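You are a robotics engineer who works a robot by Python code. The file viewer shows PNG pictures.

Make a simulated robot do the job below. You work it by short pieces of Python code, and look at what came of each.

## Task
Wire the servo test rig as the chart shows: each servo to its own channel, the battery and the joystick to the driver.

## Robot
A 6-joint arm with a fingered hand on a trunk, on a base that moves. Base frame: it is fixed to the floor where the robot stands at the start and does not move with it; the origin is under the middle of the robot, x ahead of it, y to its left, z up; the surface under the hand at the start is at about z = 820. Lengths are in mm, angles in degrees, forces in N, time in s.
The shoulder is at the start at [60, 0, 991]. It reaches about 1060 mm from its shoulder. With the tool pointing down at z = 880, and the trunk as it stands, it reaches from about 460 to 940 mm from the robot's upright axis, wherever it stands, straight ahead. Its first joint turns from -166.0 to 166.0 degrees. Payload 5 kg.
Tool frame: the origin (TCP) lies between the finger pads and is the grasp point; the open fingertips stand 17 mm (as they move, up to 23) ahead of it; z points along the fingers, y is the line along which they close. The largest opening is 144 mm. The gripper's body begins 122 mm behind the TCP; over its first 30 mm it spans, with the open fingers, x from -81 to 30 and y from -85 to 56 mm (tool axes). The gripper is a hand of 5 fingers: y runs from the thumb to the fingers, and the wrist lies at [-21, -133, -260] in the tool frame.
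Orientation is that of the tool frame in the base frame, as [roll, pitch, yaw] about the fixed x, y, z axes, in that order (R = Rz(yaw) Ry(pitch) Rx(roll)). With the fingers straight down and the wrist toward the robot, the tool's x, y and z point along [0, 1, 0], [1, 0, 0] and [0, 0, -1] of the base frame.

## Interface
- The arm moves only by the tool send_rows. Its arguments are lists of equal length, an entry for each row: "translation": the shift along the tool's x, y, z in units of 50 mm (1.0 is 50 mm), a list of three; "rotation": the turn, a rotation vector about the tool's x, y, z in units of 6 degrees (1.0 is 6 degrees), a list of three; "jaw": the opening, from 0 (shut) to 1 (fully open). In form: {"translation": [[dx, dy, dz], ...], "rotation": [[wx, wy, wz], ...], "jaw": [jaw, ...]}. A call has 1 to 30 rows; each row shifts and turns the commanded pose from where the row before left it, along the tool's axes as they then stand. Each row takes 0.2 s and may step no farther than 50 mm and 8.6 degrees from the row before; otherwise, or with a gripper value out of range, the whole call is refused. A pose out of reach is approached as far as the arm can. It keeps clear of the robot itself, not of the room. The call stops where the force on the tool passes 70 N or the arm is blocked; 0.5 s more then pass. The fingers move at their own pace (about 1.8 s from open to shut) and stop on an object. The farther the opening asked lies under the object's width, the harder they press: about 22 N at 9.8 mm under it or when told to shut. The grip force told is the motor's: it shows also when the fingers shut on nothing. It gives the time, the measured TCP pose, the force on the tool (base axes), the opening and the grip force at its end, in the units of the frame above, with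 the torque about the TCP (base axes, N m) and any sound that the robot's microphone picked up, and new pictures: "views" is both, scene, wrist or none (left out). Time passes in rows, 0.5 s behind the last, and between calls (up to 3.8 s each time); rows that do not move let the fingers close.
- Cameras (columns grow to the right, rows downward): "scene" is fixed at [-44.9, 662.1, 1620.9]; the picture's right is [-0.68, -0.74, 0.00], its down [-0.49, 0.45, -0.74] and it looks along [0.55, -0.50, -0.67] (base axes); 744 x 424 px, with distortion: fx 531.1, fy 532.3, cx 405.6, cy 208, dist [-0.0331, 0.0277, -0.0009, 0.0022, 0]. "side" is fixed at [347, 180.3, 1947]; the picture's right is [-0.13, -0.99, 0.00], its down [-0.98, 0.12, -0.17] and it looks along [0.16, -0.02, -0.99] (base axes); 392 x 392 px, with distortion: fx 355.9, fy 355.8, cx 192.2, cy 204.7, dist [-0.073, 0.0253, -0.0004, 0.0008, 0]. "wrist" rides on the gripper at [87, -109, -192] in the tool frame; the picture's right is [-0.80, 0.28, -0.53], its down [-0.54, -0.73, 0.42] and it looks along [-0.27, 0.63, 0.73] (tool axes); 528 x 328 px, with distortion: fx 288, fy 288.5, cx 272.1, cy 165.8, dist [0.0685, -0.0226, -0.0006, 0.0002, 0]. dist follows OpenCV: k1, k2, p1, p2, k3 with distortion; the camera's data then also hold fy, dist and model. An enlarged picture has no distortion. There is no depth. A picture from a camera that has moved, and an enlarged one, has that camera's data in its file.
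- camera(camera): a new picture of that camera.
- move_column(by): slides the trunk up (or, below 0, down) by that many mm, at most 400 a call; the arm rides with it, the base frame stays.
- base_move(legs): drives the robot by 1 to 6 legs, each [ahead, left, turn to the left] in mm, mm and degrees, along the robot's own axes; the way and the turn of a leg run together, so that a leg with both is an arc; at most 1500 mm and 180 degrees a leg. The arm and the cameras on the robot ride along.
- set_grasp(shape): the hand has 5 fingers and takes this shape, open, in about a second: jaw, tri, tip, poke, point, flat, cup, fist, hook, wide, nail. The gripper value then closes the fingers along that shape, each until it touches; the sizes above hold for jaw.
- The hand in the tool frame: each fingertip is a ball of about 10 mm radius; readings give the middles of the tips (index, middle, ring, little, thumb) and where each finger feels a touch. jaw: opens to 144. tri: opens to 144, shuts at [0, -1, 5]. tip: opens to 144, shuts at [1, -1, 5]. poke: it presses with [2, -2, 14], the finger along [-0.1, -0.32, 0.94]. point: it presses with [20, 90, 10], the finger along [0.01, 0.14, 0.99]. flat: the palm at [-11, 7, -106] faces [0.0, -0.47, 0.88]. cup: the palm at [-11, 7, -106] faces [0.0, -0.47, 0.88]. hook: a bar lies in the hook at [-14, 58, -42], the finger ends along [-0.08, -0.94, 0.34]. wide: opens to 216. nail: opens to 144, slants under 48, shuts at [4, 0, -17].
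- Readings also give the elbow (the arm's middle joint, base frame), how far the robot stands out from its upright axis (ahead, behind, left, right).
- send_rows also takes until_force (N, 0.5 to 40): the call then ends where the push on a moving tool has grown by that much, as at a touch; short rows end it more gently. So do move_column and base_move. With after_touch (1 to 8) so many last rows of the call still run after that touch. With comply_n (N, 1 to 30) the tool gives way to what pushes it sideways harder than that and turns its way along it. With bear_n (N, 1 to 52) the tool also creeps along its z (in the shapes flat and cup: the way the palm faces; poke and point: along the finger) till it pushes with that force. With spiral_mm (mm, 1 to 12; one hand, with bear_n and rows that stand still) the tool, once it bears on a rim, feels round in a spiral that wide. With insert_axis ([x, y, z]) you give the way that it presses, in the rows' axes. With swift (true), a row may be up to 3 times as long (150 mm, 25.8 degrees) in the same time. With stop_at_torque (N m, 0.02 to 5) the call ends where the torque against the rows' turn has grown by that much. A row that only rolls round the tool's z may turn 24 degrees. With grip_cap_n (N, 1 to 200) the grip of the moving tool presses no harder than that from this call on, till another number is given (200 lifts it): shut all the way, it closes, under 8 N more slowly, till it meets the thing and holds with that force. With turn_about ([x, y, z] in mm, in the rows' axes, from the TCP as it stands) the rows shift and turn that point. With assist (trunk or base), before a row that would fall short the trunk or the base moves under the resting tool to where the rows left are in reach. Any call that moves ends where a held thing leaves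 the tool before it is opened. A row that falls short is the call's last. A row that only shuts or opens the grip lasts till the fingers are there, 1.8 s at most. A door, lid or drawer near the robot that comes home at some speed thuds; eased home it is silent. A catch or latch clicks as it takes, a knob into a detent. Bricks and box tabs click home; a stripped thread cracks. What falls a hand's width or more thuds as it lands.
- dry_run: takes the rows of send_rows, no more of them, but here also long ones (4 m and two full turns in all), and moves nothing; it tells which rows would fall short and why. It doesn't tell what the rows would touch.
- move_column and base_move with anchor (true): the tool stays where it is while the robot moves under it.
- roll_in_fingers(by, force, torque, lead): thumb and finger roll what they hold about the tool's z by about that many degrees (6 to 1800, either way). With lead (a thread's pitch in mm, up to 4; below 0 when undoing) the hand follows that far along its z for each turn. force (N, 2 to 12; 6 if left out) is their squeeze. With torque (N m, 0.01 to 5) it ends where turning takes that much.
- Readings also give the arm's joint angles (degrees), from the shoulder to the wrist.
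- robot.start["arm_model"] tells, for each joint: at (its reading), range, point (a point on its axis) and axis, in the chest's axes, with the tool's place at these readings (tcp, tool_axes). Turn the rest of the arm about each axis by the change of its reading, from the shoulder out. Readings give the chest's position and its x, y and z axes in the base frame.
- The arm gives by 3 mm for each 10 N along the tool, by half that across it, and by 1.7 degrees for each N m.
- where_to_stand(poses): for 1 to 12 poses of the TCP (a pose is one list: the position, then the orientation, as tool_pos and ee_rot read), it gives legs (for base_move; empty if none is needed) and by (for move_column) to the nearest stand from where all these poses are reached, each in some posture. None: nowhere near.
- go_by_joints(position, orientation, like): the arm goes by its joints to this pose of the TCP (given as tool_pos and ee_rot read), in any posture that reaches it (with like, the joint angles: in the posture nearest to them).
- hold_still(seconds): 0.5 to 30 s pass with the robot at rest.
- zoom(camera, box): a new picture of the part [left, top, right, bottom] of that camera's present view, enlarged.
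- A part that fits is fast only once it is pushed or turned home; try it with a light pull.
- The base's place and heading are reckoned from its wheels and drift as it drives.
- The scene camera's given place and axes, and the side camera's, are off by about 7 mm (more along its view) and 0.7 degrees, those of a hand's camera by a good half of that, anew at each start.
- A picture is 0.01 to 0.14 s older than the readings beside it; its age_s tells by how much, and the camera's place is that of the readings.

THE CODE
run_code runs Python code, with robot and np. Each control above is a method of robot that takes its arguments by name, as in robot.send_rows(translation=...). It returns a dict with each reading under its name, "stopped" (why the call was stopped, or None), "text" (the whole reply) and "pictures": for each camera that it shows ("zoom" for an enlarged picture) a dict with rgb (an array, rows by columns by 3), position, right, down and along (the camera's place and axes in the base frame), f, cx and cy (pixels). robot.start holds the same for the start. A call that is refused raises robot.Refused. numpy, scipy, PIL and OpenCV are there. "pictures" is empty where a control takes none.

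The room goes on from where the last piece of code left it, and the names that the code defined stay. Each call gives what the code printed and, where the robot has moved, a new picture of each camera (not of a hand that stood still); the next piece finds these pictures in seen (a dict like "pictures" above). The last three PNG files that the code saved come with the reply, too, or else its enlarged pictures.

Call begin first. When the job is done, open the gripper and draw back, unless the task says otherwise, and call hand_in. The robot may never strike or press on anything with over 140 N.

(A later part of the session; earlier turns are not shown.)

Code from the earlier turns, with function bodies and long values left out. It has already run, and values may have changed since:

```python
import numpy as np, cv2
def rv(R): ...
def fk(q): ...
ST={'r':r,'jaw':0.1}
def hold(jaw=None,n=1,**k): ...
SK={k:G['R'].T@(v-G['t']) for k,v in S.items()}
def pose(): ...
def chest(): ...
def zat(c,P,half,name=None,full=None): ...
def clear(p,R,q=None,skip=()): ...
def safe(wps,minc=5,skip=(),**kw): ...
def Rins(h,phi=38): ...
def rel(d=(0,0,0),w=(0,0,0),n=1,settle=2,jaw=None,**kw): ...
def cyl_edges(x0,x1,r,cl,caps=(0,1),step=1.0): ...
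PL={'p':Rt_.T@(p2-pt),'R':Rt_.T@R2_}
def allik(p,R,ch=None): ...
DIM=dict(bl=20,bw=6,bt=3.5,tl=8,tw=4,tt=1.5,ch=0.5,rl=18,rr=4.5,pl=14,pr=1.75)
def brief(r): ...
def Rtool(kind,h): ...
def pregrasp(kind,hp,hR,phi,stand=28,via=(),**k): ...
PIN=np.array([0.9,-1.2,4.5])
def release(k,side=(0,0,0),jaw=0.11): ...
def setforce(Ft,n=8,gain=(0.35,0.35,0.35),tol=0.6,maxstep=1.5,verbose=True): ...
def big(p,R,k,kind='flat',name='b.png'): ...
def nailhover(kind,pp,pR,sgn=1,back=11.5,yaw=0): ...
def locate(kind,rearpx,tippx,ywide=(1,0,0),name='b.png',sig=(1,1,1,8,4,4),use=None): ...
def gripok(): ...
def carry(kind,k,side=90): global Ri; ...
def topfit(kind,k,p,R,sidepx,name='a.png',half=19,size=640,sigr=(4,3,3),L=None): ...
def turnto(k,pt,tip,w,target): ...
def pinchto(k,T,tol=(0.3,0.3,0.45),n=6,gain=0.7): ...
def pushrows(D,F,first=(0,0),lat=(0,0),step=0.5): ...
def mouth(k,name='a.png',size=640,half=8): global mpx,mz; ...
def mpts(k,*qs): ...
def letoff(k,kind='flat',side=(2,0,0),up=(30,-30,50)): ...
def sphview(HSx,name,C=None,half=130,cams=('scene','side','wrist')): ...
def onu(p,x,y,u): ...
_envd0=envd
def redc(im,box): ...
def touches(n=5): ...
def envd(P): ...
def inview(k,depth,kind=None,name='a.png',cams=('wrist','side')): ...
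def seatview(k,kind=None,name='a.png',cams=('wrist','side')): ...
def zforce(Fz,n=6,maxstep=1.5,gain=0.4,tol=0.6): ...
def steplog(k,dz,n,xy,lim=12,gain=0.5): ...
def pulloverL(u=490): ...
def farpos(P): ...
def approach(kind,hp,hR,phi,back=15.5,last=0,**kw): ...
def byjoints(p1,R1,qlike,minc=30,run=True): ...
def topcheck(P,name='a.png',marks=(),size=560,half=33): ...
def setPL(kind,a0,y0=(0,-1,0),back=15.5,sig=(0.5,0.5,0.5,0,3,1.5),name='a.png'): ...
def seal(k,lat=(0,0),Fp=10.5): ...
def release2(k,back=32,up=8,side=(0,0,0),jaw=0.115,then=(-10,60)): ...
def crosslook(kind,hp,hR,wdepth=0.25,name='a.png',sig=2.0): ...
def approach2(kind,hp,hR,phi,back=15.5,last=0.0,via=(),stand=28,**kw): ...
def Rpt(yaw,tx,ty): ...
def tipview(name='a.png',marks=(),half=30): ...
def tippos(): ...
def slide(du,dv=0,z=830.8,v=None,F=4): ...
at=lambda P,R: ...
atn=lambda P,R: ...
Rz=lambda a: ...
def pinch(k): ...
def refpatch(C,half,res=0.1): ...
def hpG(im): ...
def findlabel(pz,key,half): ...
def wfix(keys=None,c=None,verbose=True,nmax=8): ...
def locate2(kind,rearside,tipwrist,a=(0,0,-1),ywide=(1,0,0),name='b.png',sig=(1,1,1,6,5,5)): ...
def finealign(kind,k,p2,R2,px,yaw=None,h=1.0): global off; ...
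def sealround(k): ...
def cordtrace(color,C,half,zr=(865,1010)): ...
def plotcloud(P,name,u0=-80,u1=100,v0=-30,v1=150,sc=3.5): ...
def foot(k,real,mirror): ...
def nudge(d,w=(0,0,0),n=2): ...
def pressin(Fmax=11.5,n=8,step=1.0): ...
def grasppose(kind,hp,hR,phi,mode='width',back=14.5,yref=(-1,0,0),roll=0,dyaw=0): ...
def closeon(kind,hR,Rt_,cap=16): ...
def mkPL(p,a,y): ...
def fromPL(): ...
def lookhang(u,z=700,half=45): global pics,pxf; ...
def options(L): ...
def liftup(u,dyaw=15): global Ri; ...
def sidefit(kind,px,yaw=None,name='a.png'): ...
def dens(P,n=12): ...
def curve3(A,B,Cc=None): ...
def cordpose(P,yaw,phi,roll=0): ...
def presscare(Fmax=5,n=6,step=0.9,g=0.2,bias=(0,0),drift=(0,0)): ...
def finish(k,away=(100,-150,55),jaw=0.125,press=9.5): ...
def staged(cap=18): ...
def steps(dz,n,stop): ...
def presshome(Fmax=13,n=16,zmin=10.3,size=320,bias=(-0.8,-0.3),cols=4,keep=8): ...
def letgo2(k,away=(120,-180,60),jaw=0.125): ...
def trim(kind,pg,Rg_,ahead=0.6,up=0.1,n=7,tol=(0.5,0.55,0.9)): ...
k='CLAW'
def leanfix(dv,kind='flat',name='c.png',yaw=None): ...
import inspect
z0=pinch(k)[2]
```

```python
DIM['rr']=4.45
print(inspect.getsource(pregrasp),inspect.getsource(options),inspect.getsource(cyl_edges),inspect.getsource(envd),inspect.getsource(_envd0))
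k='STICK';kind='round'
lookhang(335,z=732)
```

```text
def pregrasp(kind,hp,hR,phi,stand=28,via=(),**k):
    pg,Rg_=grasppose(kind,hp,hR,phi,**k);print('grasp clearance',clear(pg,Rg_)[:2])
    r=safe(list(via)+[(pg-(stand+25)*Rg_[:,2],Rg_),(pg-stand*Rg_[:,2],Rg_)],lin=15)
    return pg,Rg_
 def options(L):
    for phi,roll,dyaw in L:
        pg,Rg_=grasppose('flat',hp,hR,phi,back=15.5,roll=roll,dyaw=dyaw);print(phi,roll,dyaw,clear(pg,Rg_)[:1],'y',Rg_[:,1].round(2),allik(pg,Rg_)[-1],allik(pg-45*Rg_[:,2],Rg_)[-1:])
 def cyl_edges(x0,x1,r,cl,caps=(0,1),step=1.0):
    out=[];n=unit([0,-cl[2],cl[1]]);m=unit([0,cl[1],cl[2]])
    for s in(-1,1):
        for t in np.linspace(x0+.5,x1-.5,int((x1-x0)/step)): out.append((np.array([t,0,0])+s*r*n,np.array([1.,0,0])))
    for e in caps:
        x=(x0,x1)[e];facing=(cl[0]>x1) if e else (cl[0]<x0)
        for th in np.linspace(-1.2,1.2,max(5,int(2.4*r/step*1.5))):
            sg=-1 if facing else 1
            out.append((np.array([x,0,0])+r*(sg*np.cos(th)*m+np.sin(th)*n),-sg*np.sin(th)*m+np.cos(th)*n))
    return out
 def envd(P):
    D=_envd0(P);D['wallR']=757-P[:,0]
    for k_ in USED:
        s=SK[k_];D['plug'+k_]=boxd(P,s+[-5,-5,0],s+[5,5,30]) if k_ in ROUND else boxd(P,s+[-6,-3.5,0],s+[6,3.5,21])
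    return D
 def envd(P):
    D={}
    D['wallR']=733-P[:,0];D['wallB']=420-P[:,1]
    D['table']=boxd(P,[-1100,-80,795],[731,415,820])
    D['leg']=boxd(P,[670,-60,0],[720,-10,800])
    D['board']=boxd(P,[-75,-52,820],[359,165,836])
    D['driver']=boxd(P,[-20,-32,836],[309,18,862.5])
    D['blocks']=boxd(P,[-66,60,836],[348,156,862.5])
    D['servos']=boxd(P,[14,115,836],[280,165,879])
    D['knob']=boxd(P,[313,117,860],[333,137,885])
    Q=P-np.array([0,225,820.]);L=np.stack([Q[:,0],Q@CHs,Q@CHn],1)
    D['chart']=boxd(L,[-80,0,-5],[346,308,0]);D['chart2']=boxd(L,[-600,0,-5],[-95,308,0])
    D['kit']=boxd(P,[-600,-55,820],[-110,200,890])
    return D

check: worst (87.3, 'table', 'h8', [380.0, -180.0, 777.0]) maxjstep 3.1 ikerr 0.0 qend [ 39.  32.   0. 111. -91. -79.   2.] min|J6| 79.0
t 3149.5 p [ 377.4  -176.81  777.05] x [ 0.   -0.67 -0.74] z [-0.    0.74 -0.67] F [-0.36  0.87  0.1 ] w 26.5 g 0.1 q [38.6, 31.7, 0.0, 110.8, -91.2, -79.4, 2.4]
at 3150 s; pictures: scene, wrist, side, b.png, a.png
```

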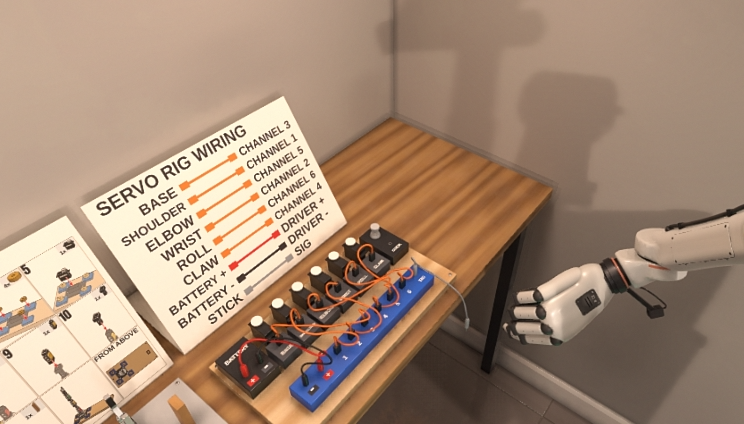

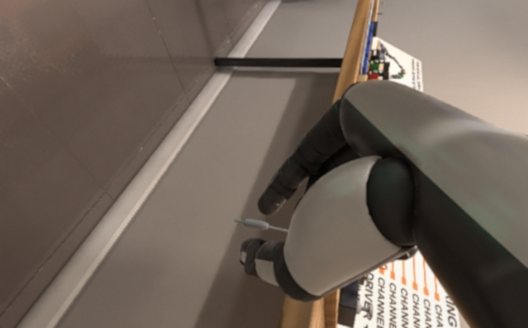

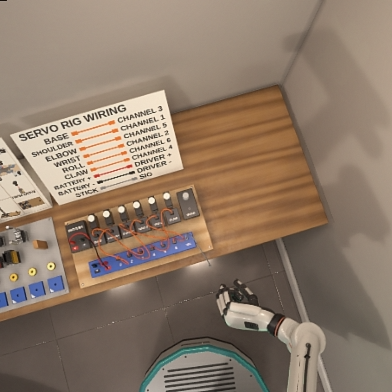

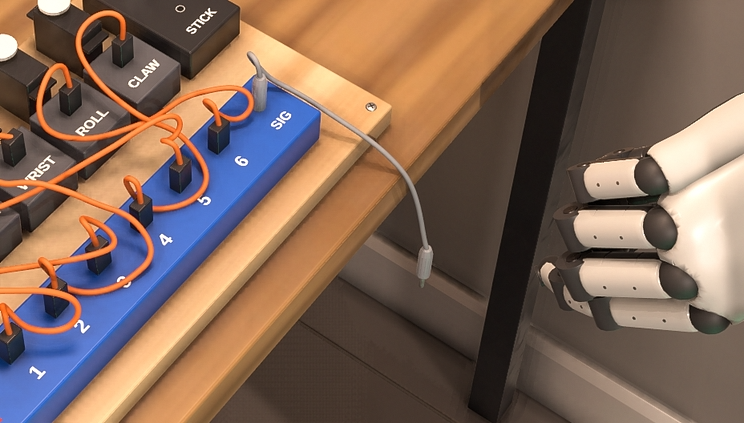

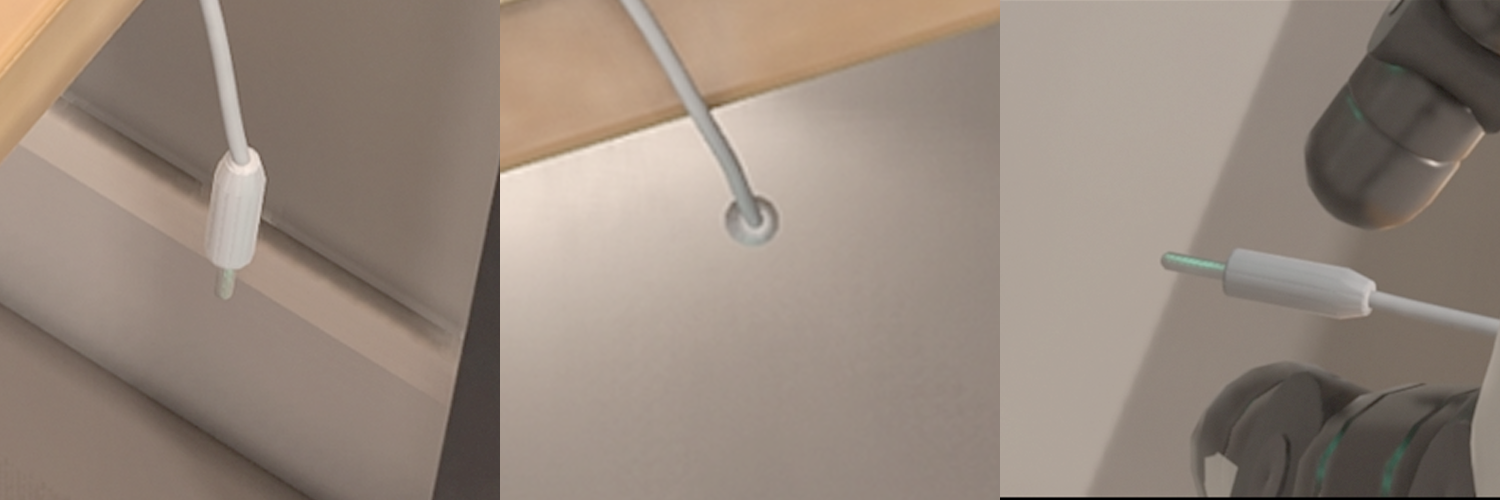

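```python
hp,hR=locate('round',[(240,160),(753,221)],[(224,297),(1162,260)],ywide=(1,0,0),sig=(1,1,1,0,4,4))
print(hp,hR[:,0])
for phi in (35,40,45):
  for dyaw in (0,):
    pg,Rg_=grasppose('round',hp,hR,phi,back=15.5,roll=5,dyaw=dyaw);print(phi,dyaw,clear(pg,Rg_)[:1],'y',Rg_[:,1].round(2),allik(pg,Rg_)[-1])
for h in ([0,1,0],[-0.3,1,0],[0.3,1,0]):
    R=Rins(h,40);p=SK['STICK']+[0,0,15.5]-R@PIN;print(h,clear(p,R)[:3],allik(p,R))
```

```text
(array([336.24, -99.82, 753.31]), [0.02, 0.02]) (array([ 336.51, -100.26,  713.5 ]), [1.12, 1.12]) 39.8104411034737
plug [ 336.23 -100.18  726.73] d [-0.19 -0.07 -0.77] hand off [-0.47 -1.12 -1.14] score 0.35 axis [-0.   -0.01 -1.  ] wide [ 1. -0. -0.]
[ 336.23 -100.18  726.73] [-0.   -0.01 -1.  ]
35 0 [(31.6, 'table', 'h21')] y [-1.    0.    0.09] [ 32.  42.   0. 106. -77. -80.  -5.]
40 0 [(25.8, 'table', 'h21')] y [-1.    0.    0.09] [ 31.  41.   0. 104. -83. -78.   2.]
45 0 [(19.9, 'table', 'h26')] y [-1.    0.    0.09] [ 30.  41.   0. 101. -88. -77.  10.]
[0, 1, 0] [(4.9, 'blocks', 'h0'), (9.8, 'plugCLAW', 'h2'), (18.8, 'knob', 'h8')] [array([ 19.,  46.,   0.,  70.,  46.,  74., 171.]), array([ 19.,  46.,   0.,  70., -92., -74.,  32.])]
[-0.3, 1, 0] [(4.9, 'blocks', 'h0'), (13.7, 'knob', 'h8'), (15.2, 'plugSIG', 'h5')] [array([ 20.,  60.,   0.,  45.,  29., 100., 162.]), array([  20.,   60.,    0.,   45.,  -89., -100.,   44.])]
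[0.3, 1, 0] [(3.3, 'plugCLAW', 'h2'), (4.9, 'blocks', 'h0'), (15.3, 'knob', 'h0')] [array([ 15.,  37.,   0.,  85.,  63.,  52., 178.]), array([ 15.,  37.,   0.,  85., -90., -52.,  25.])]
at 3150 s; pictures: b.png
```

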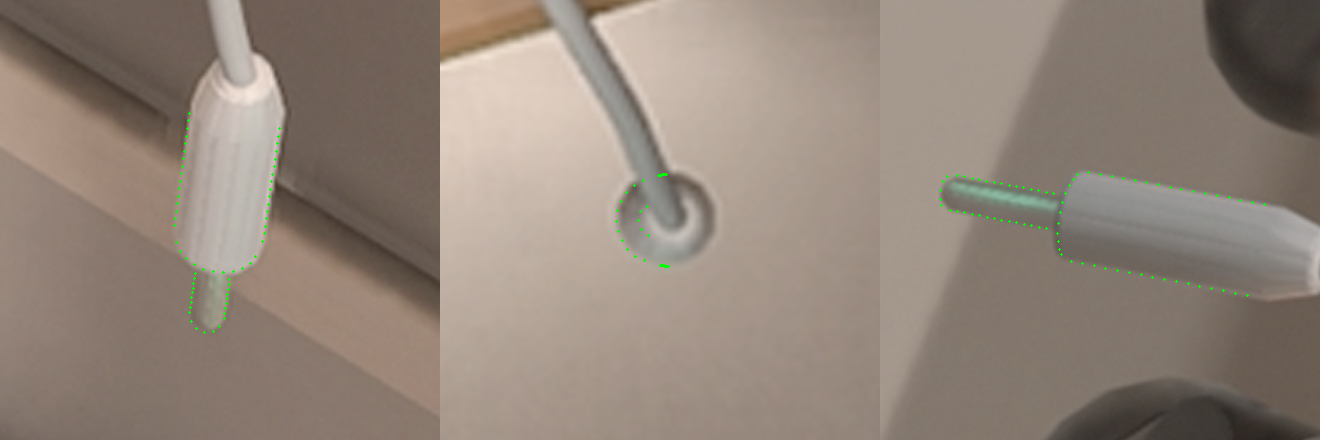

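```python
pg,Rg_=grasppose('round',hp,hR,40,back=15.5,roll=5)
pt,Rt_=approach2('round',hp,hR,40,stand=20,roll=5,last=0.3)
```

```text
grasp clearance [(25.8, 'table', 'h21'), (50.0, 'board', 'h26')]
check: worst (41.3, 'table', 'h21', [337.0, -118.0, 759.0]) maxjstep 3.4 ikerr 0.0 qend [ 32.  38.   0. 106. -83. -79.   3.] min|J6| 79.0
t 3151.2 p [ 337.84 -119.48  758.35] x [-0.07 -0.65 -0.76] z [-0.06  0.76 -0.65] F [-0.44  0.99 -0.3 ] w 26.6 g 0.1 q [32.6, 38.3, 0.0, 106.1, -83.4, -79.9, 3.0] 
plug [334.94 -96.8  727.21] d [-1.29  3.38  0.49] hand off [0. 0. 0.] score 0.3 axis [ 0.01 -0.   -1.  ] wide [1.   0.   0.01]
   to go [-1.75  0.35  8.41]
plug [334.76 -95.64 726.87] d [-1.47  4.54  0.14] hand off [0. 0. 0.] score 0.33 axis [ 0.  0. -1.] wide [ 1. -0.  0.]
   to go [-0.78 -0.94 11.47]
plug [335.03 -96.5  727.54] d [-1.2   3.68  0.81] hand off [0. 0. 0.] score 0.32 axis [ 0.01  0.   -1.  ] wide [1.   0.   0.01]
   to go [-0.22 -0.08  0.67]
plug [334.83 -96.14 727.39] d [-1.4   4.04  0.66] hand off [0. 0. 0.] score 0.32 axis [ 0.01 -0.   -1.  ] wide [1.   0.   0.01]
== residual [-0.23 -0.03  1.07] [-0.34 -0.1  -0.31]
target in tool (reading) [ 2.78 -0.33  5.71]
at 3153 s; pictures: scene, wrist, side, c.png, a.png
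```

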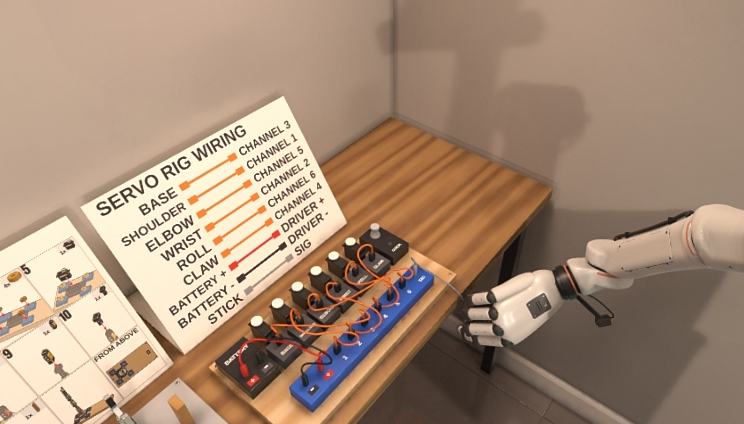

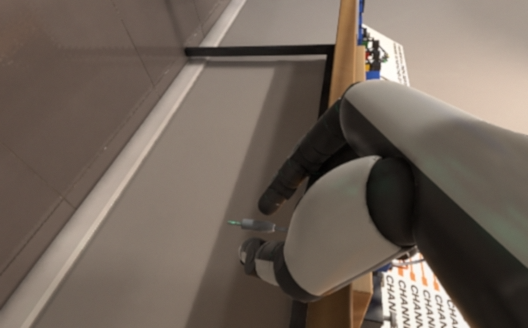

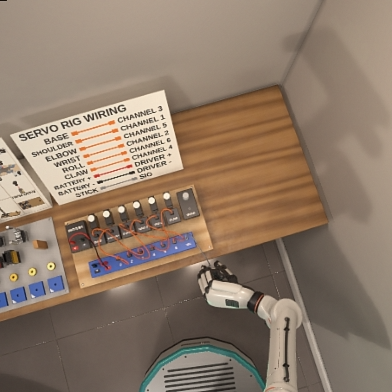

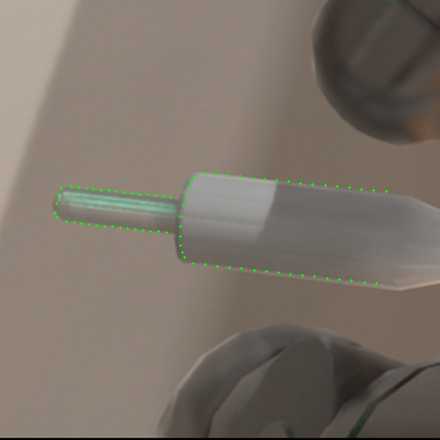

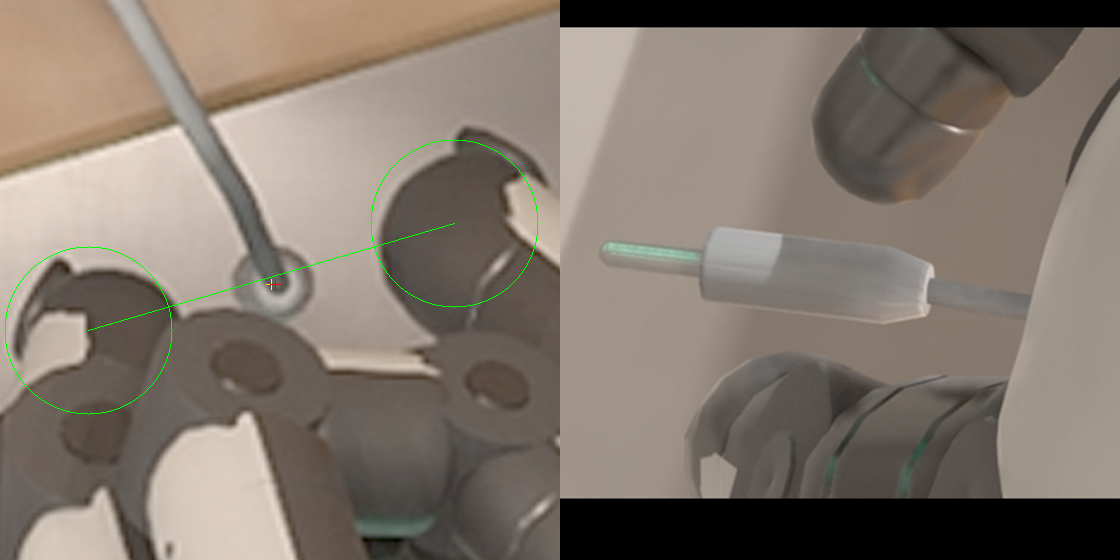

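```python
pt,Rt_,ok=trim('round',pg,Rg_,ahead=1.3,up=0.3,tol=(0.5,0.7,1.0));print(ok)
topcheck(hp-15.5*hR[:,0])
```

```text
plug [335.01 -96.46 727.51] d [-1.22  3.72  0.78] hand off [0. 0. 0.] score 0.32 axis [ 0.01 -0.   -1.  ] wide [1.   0.   0.01]
   trim [ 2.17 -0.19  0.11]
plug [334.27 -96.05 726.77] d [-1.96  4.14  0.05] hand off [0. 0. 0.] score 0.31 axis [ 0.01 -0.   -1.  ] wide [1.   0.   0.01]
   trim [ 0.53 -0.09  0.11]
plug [335.27 -96.06 727.74] d [-0.96  4.12  1.02] hand off [0. 0. 0.] score 0.32 axis [ 0.01 -0.   -1.  ] wide [1.   0.   0.01]
   trim [-0.28  1.03 -0.31]
plug [334.27 -96.09 727.39] d [-1.96  4.09  0.67] hand off [0. 0. 0.] score 0.31 axis [ 0.01 -0.   -1.  ] wide [1.   0.   0.01]
   trim [ 0.92 -0.11  0.3 ]
plug [335.56 -96.04 727.43] d [-0.67  4.14  0.71] hand off [0. 0. 0.] score 0.31 axis [ 0.01 -0.   -1.  ] wide [1.   0.   0.01]
   trim [ 0.46 -0.03 -0.2 ]
True
target in tool (reading) [4.34 0.63 4.17]
at 3157 s; pictures: scene, wrist, side, c.png, a.png
```

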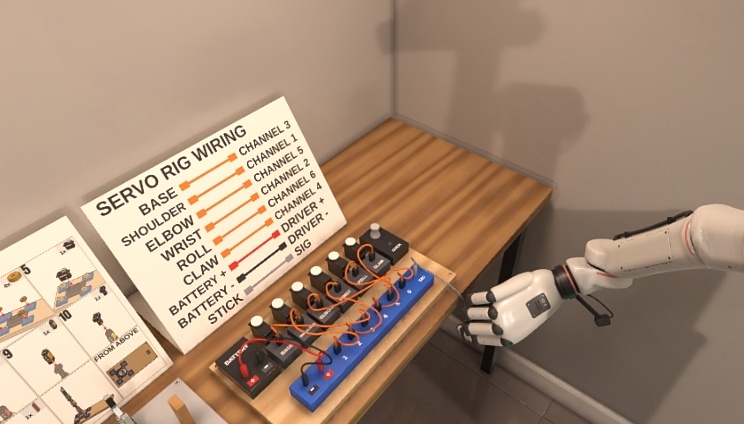

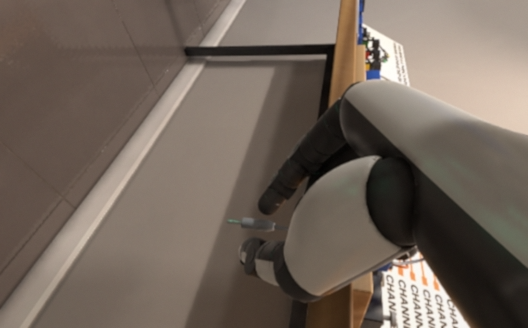

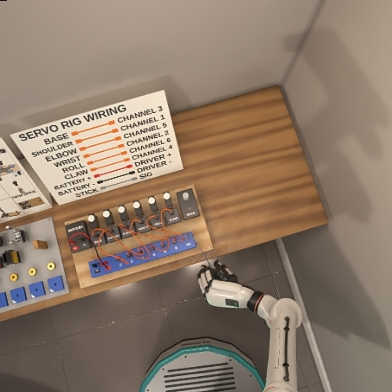

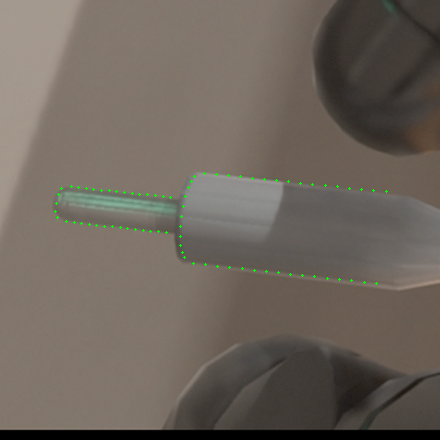

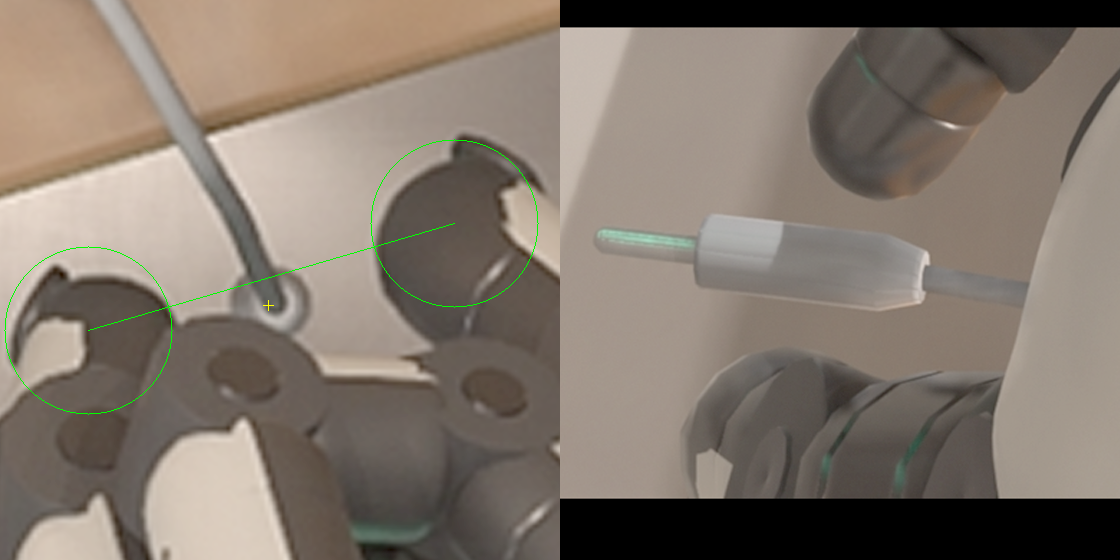

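```python
print(ST['r']['fingertips'])
r=hold(0.088,n=3,grip_cap_n=4);brief(r);print(r['fingertips'])
topcheck(hp-15.5*hR[:,0],half=24)
```

```text
[[0.8, 22.2, 5.3], [-12.2, -4.9, -66.8], [-35.3, -10.3, -78.8], [-51.8, -11.3, -88.4], [-0.4, -22.9, 4.1]]
z 748.3 p [ 337.46 -100.44] F [ 0.59  0.51 -0.2 ] w 11.7 g 0.0 touch None | None | ['mean force: [-0.13, 0.2, -0.07]']
[[1.0, 16.8, 6.0], [-12.7, -5.4, -67.0], [-35.0, -9.8, -77.5], [-51.3, -11.6, -87.4], [0.3, -18.1, 4.5]]
target in tool (reading) [4.42 0.62 4.24]
at 3161 s; pictures: scene, wrist, side, a.png
```

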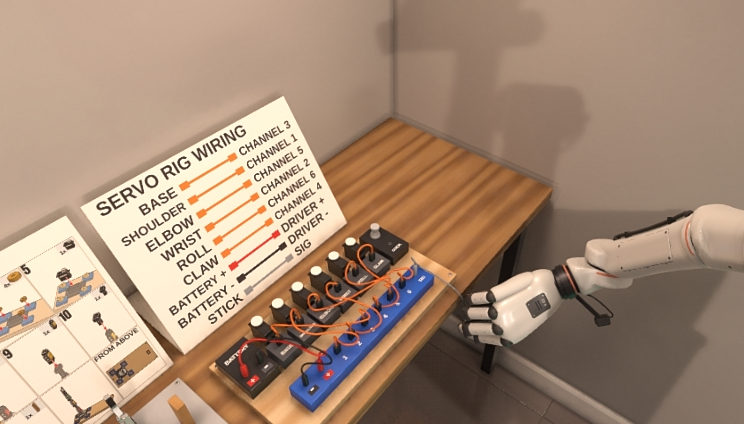

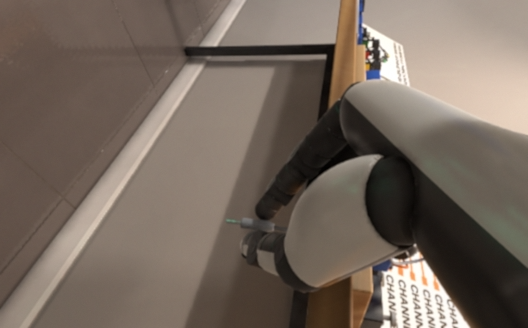

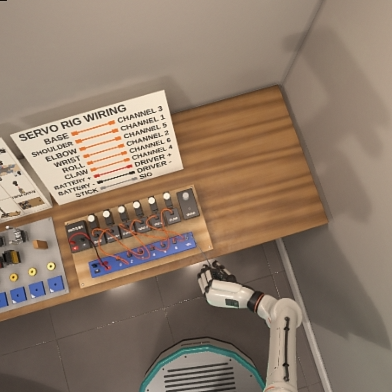

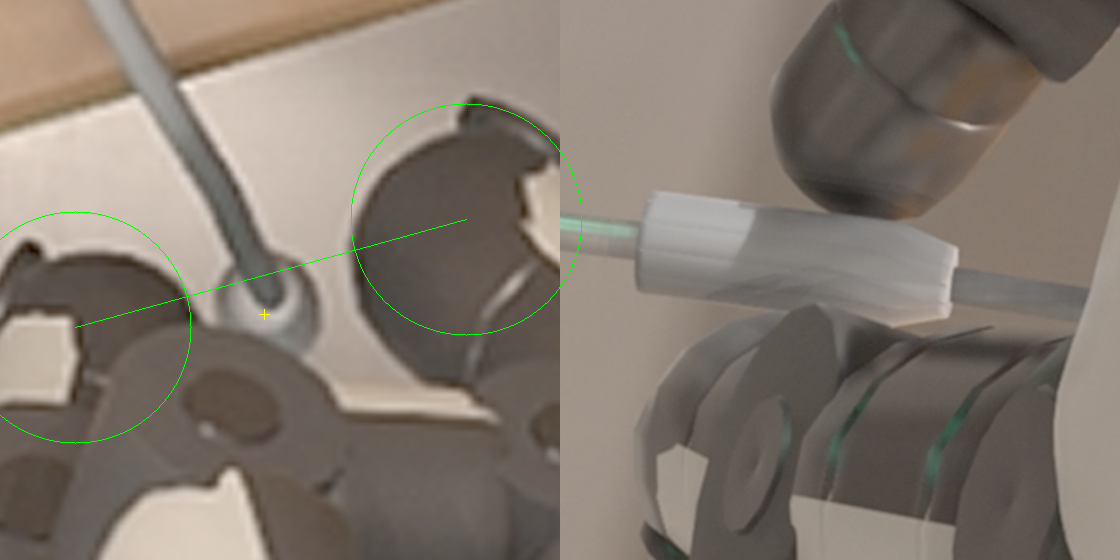

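```python
a0=Rt_.T@hR[:,0];a0[1]=-0.09
r=hold(0.05,n=3,grip_cap_n=4);brief(r);print(r['fingertips'])
if r['gripper_force']<2: r=hold(0.02,n=3,grip_cap_n=4);brief(r);print(r['fingertips'])
r=hold(0.0,n=3,grip_cap_n=8);brief(r);touches(3)
setPL('round',a0,name='b.png');topcheck(hp-15.5*hR[:,0],half=24)
```

```text
z 748.3 p [ 337.46 -100.44] F [0.78 0.98 0.1 ] w 8.0 g 2.0 touch [[-0.2, 4.0, 6.2], None, None, None, [0.2, -5.1, 5.8]] | None | ['mean force: [-0.05, 0.11, 0.2]']
[[2.0, 12.5, 6.3], [-12.9, -4.5, -73.1], [-34.7, -8.5, -84.5], [-51.9, -10.7, -92.2], [-0.7, -14.8, 3.8]]
z 748.3 p [ 337.46 -100.44] F [0.99 0.44 1.1 ] w 6.3 g 7.9 touch [[-0.5, 4.8, 5.4], None, None, None, [0.5, -5.1, 6.3]] | None | ['mean force: [-0.12, 0.46, 0.19]']
touch idx [0.17 3.6  5.87] thumb [-0.13 -5.33  6.07] centres [ 1.7 11.1  5.7] [  0.3 -15.1   4.4] mid [ 0.02 -0.87  5.97]
plug [337.69 -97.69 727.06] d [ 1.17 -0.11 -1.13] hand off [0. 0. 0.] score 0.29 axis [-0.01 -0.06 -1.  ] wide [ 1.   -0.01 -0.01]
in tool [13.84 -2.26 14.64] axis [ 0.79 -0.08  0.6 ] phi 37.3 wide [-0.06 -1.   -0.05] pinch in plug [-16.47   0.27   0.23]
target in tool (reading) [4.41 0.61 4.24]
at 3164 s; pictures: scene, wrist, side, b.png, a.png
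```

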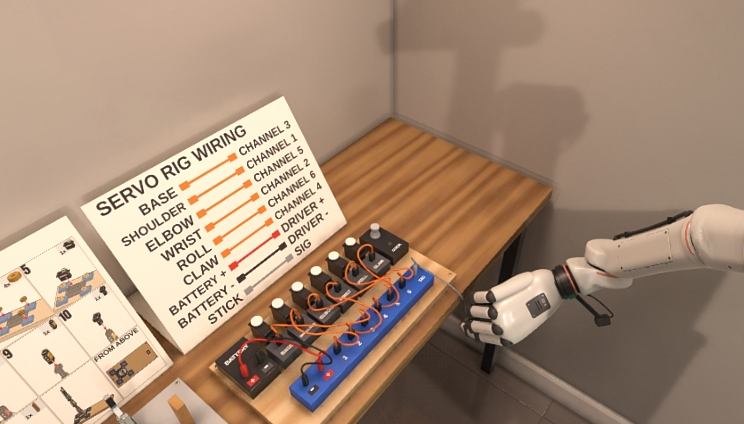

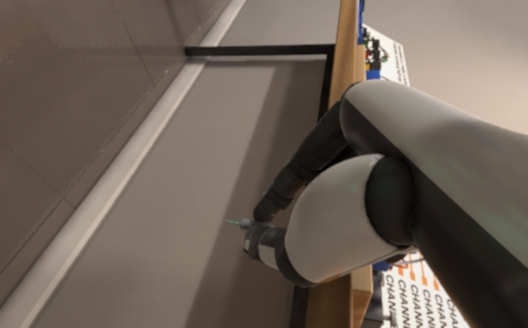

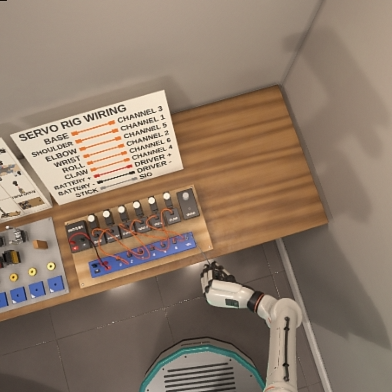

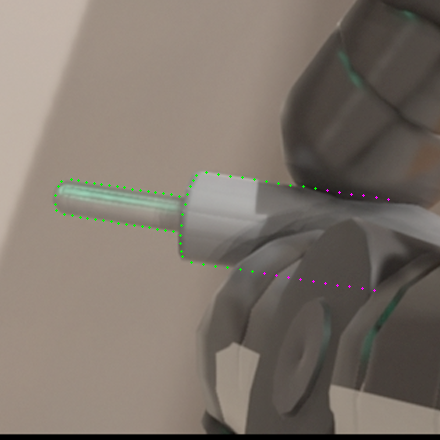

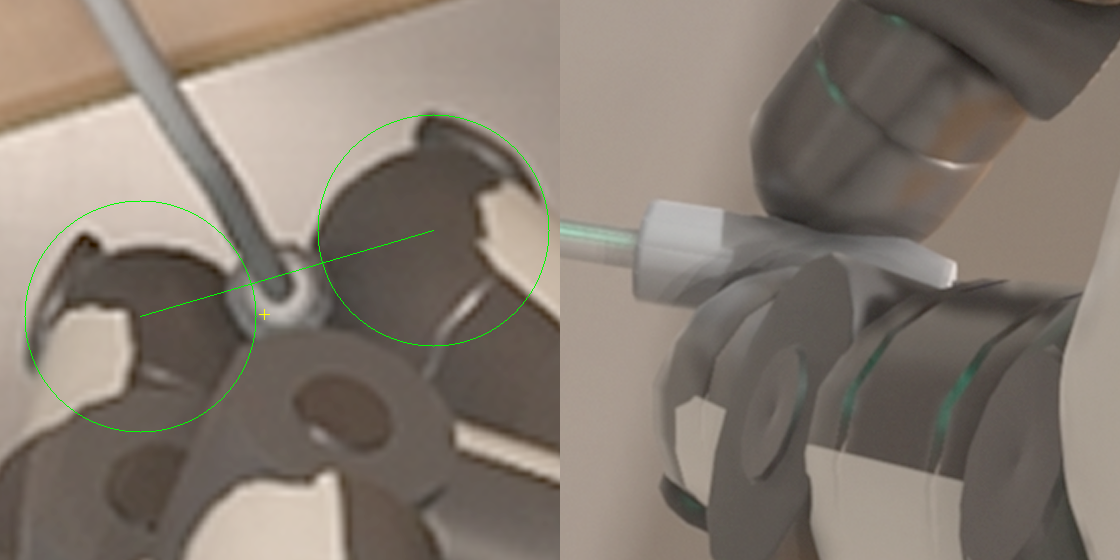

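```python
r=hold(0.14,n=3);brief(r);hold(n=8)
pt,Rt_,ok=trim('round',pg,Rg_,ahead=2.3,up=-0.3,tol=(0.45,0.7,1.0));print(ok)
r=hold(0.088,n=3,grip_cap_n=4);brief(r)
topcheck(hp-15.5*hR[:,0],half=24)
```

```text
z 748.3 p [ 337.46 -100.44] F [-0.63 -0.1  -0.4 ] w 20.3 g 0.1 touch None | None | ['mean force: [0.1, 0.05, -0.09]']
plug [337.06 -96.8  727.38] d [0.83 3.38 0.65] hand off [0. 0. 0.] score 0.3 axis [-0.01 -0.02 -1.  ] wide [ 1.   -0.   -0.01]
   trim [ 1.43 -1.07  0.82]
plug [336.83 -96.22 725.99] d [ 0.6   3.97 -0.74] hand off [0. 0. 0.] score 0.3 axis [-0.02 -0.02 -1.  ] wide [ 1.   -0.   -0.02]
   trim [ 0.18 -1.34  0.49]
plug [336.97 -96.67 726.6 ] d [ 0.74  3.51 -0.12] hand off [0. 0. 0.] score 0.29 axis [-0.01 -0.04 -1.  ] wide [ 1.   -0.   -0.01]
   trim [-0.74  0.18  0.14]
plug [336.07 -96.52 726.99] d [-0.16  3.66  0.26] hand off [0. 0. 0.] score 0.3 axis [-0.02 -0.02 -1.  ] wide [ 1.   -0.   -0.02]
   trim [-0.07 -0.28 -0.04]
True
z 746.8 p [337.07 -99.76] F [-0.23 -0.16 -0.3 ] w 13.1 g 0.1 touch None | stopped in row 3: the held thing left the tool; the commanded pose is now the measured one | ['mean force: [0.12, -0.13, 0.04]']
target in tool (reading) [3.69 0.36 2.74]
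at 3172 s; pictures: scene, wrist, side, c.png, a.png
```

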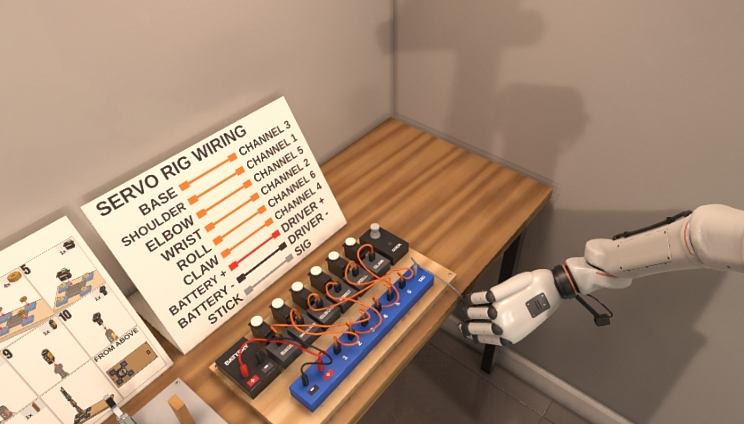

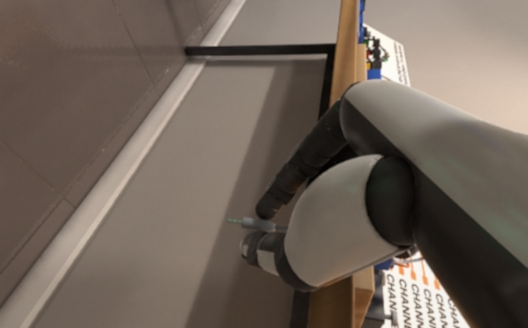

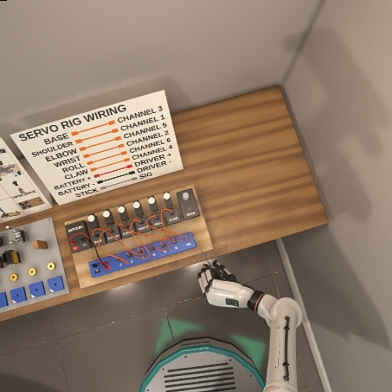

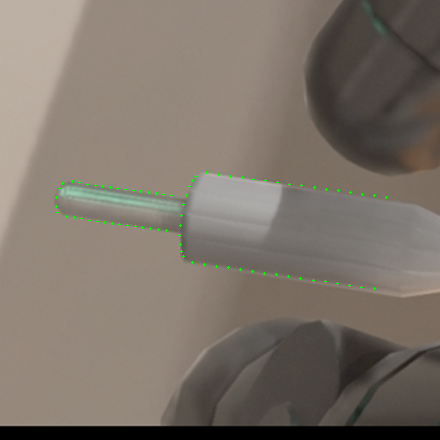

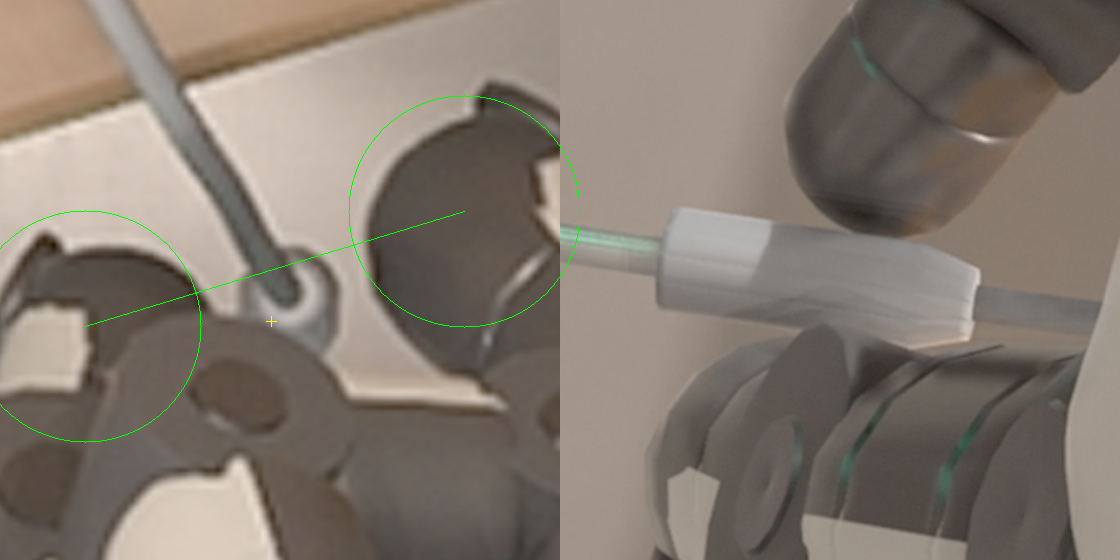

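```python
rel([0,1.2,0],n=2);hold(n=3)
pt,Rt_=crosslook('round',hp,hR,name='c.png');print(Rt_.T@(pg-pt))
topcheck(hp-15.5*hR[:,0],half=24)
```

```text
plug [336.42 -97.34 726.28] d [ 0.19  2.84 -0.44] hand off [0. 0. 0.] score 0.33 axis [-0.01 -0.04 -1.  ] wide [ 1.   -0.   -0.01]
[ 1.72  1.02 -2.68]
target in tool (reading) [3.7  0.77 2.16]
at 3174 s; pictures: scene, wrist, side, c.png, a.png
```

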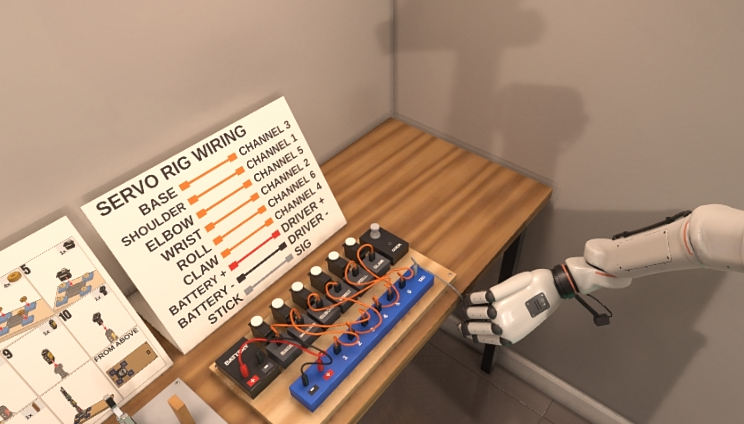

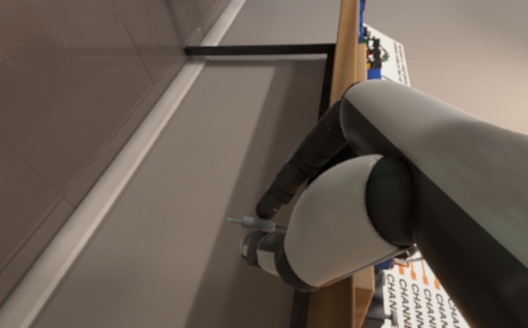

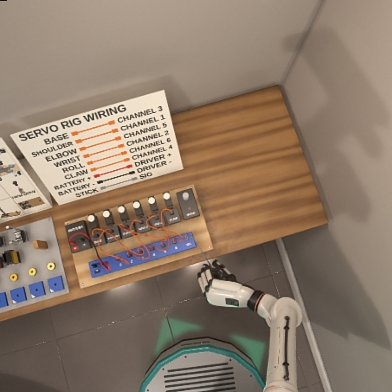

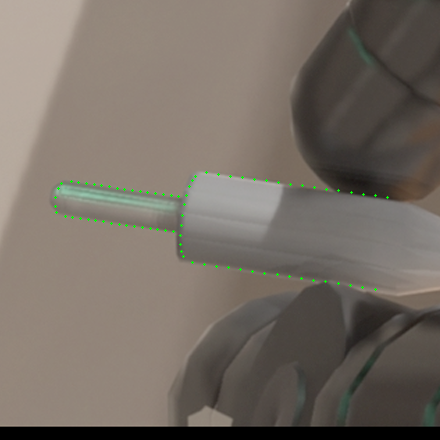

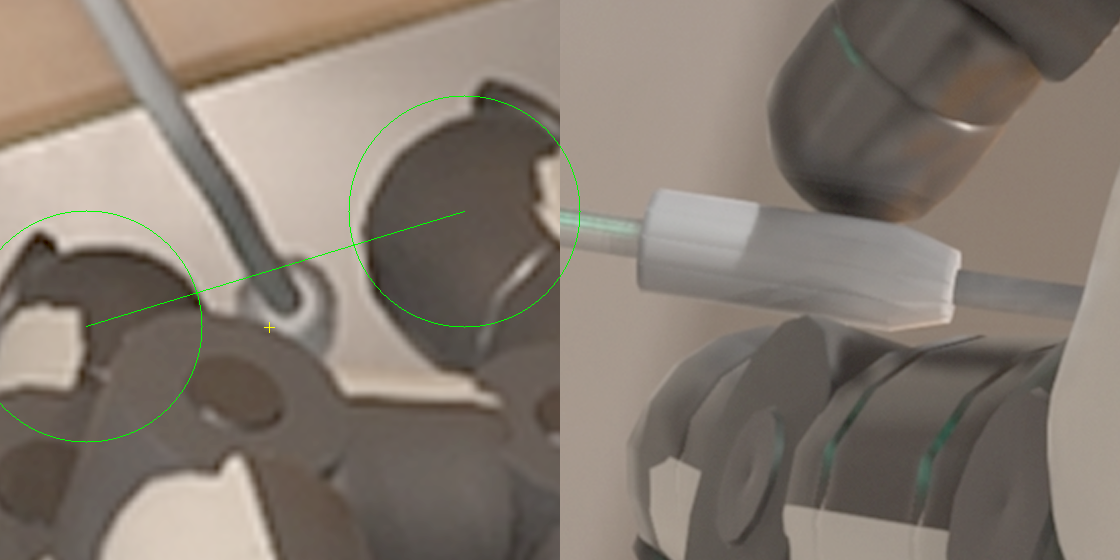

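```python
a0=Rt_.T@hR[:,0];a0[1]=-0.09
r=hold(0.05,n=3,grip_cap_n=4);brief(r);print(r['fingertips'])
if r['gripper_force']<2: r=hold(0.02,n=3,grip_cap_n=4);brief(r);print(r['fingertips'])
r=hold(0.0,n=3,grip_cap_n=8);brief(r);touches(3)
r=hold(0.0,n=3,grip_cap_n=13);brief(r);touches(3)
setPL('round',a0,name='b.png');topcheck(hp-15.5*hR[:,0],half=24)
```

```text
z 746.4 p [337.45 -99.32] F [0.5  0.52 0.5 ] w 11.8 g 4.1 touch [[-0.7, 5.1, 5.4], None, None, None, [1.1, -4.4, 4.4]] | None | ['mean force: [-0.18, -0.03, 0.06]']
[[1.9, 14.1, 5.9], [-12.4, -4.4, -77.7], [-34.9, -7.8, -87.3], [-53.1, -8.7, -96.7], [-0.2, -13.2, 3.5]]
z 746.4 p [337.45 -99.32] F [ 0.48 -0.18 -0.4 ] w 6.7 g 8.1 touch [[1.0, 4.0, 5.8], None, None, None, [0.5, -4.5, 3.9]] | None | ['mean force: [-0.28, 0.04, -0.06]']
touch idx [0.97 4.87 5.97] thumb [ 1.13 -3.87  3.77] centres [ 1.2 12.1  6.3] [  1.  -12.8   3.3] mid [1.05 0.5  4.87]
z 746.4 p [337.45 -99.32] F [-0.89 -0.46 -0.1 ] w 7.2 g 13.3 touch [[1.0, 6.3, 4.8], None, None, None, [1.2, -3.8, 4.1]] | None | ['mean force: [0.2, -0.39, -0.38]']
touch idx [0.67 4.9  5.03] thumb [ 0.47 -4.1   3.9 ] centres [ 2.2 12.3  4.8] [ -0.3 -12.    4.2] mid [0.57 0.4  4.47]
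plug [336.29 -96.45 724.85] d [-0.45 -1.15 -0.71] hand off [0. 0. 0.] score 0.31 axis [-0.02 -0.07 -1.  ] wide [ 1.   -0.01 -0.02]
in tool [14.32 -0.62 13.67] axis [ 0.8  -0.08  0.6 ] phi 36.8 wide [-0.06 -1.   -0.05] pinch in plug [-16.15   1.81  -0.69]
target in tool (reading) [3.7  0.78 2.16]
at 3179 s; pictures: scene, wrist, side, b.png, a.png
```

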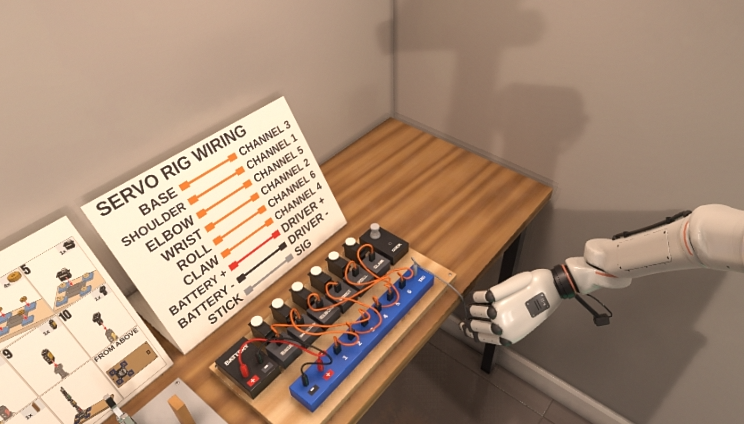

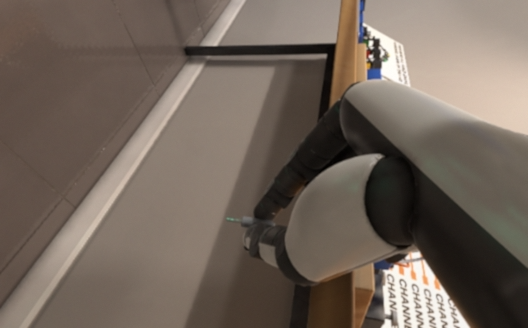

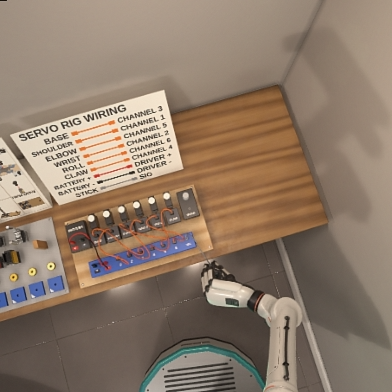

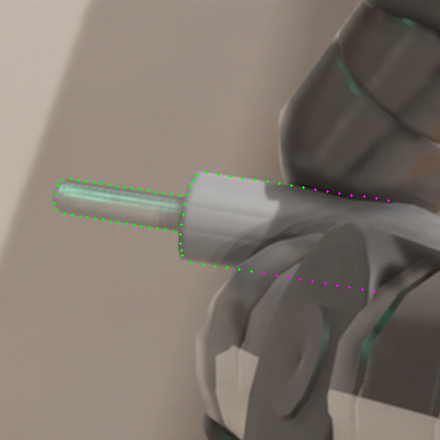

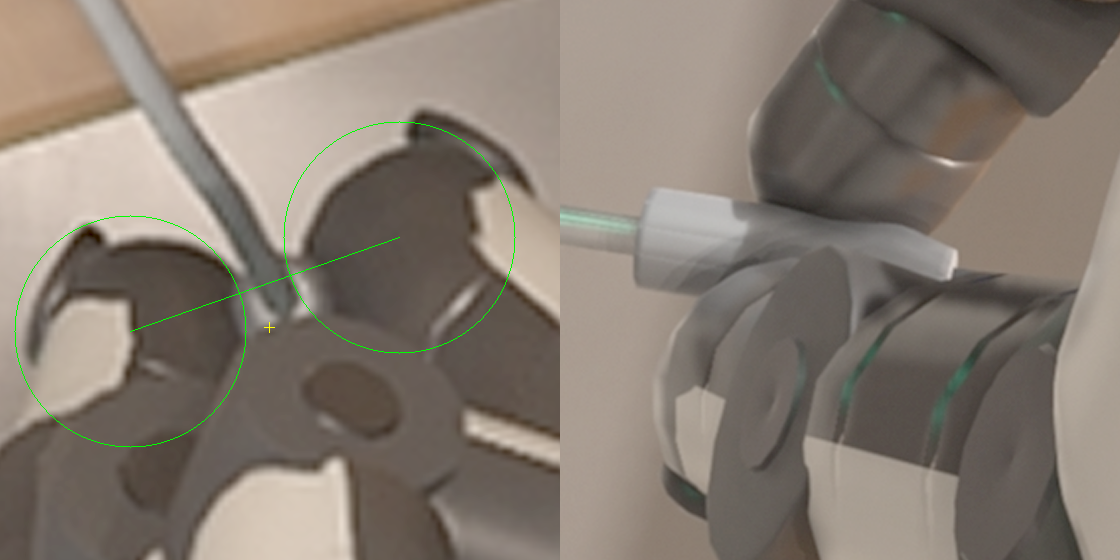

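```python
p,R=pose();Ri=Rtool('round',[0,1,0]);print(rv(Ri@Rins([0,1,0],40).T))
r=safe([(p+[0,-22,10],R),(p+[2,-42,45],R),(np.array([345,-148,850.]),Ri),(np.array([350,-130,970.]),Ri)],lin=10,ang=4,minc=4);print(gripok());touches(3)
setPL('round',PL['R'][:,0],y0=PL['R'][:,1],sig=(0.7,0.7,0.7,0,3,3))
zat('scene',[320,-30,920],130,'b.png');zat('side',[320,-30,920],130,'c.png')
```

```text
[ 3.24  4.37 -0.12]
check: worst (42.7, 'table', 'h8', [338.0, -131.0, 774.0]) maxjstep 3.7 ikerr 0.0 qend [ 35.  17.   0. 105. -85. -91.  25.] min|J6| 79.0
t 3185.0 p [ 350.73 -130.12  969.45] x [-0.06 -0.6  -0.8 ] z [-0.04  0.8  -0.6 ] F [-0.22 -0.67 -0.1 ] w 7.4 g 13.3 q [35.0, 16.9, 0.0, 105.0, -84.8, -91.1, 25.5] 
True
touch idx [0.93 5.33 5.2 ] thumb [ 0.83 -4.1   3.97] centres [ 2.2 12.3  4.8] [ -0.3 -12.    4.2] mid [0.88 0.62 4.58]
plug [ 349.22 -125.94  949.55] d [-0.04 -0.7  -0.5 ] hand off [0. 0. 0.] score 0.4 axis [ 0.02 -0.04 -1.  ] wide [ 1.   -0.    0.02]
in tool [14.4  -0.78 13.09] axis [ 0.82 -0.09  0.57] phi 34.6 wide [-0.07 -1.   -0.06] pinch in plug [-15.89   1.89  -0.62]
at 3186 s; pictures: scene, wrist, side, a.png, b.png, c.png
```

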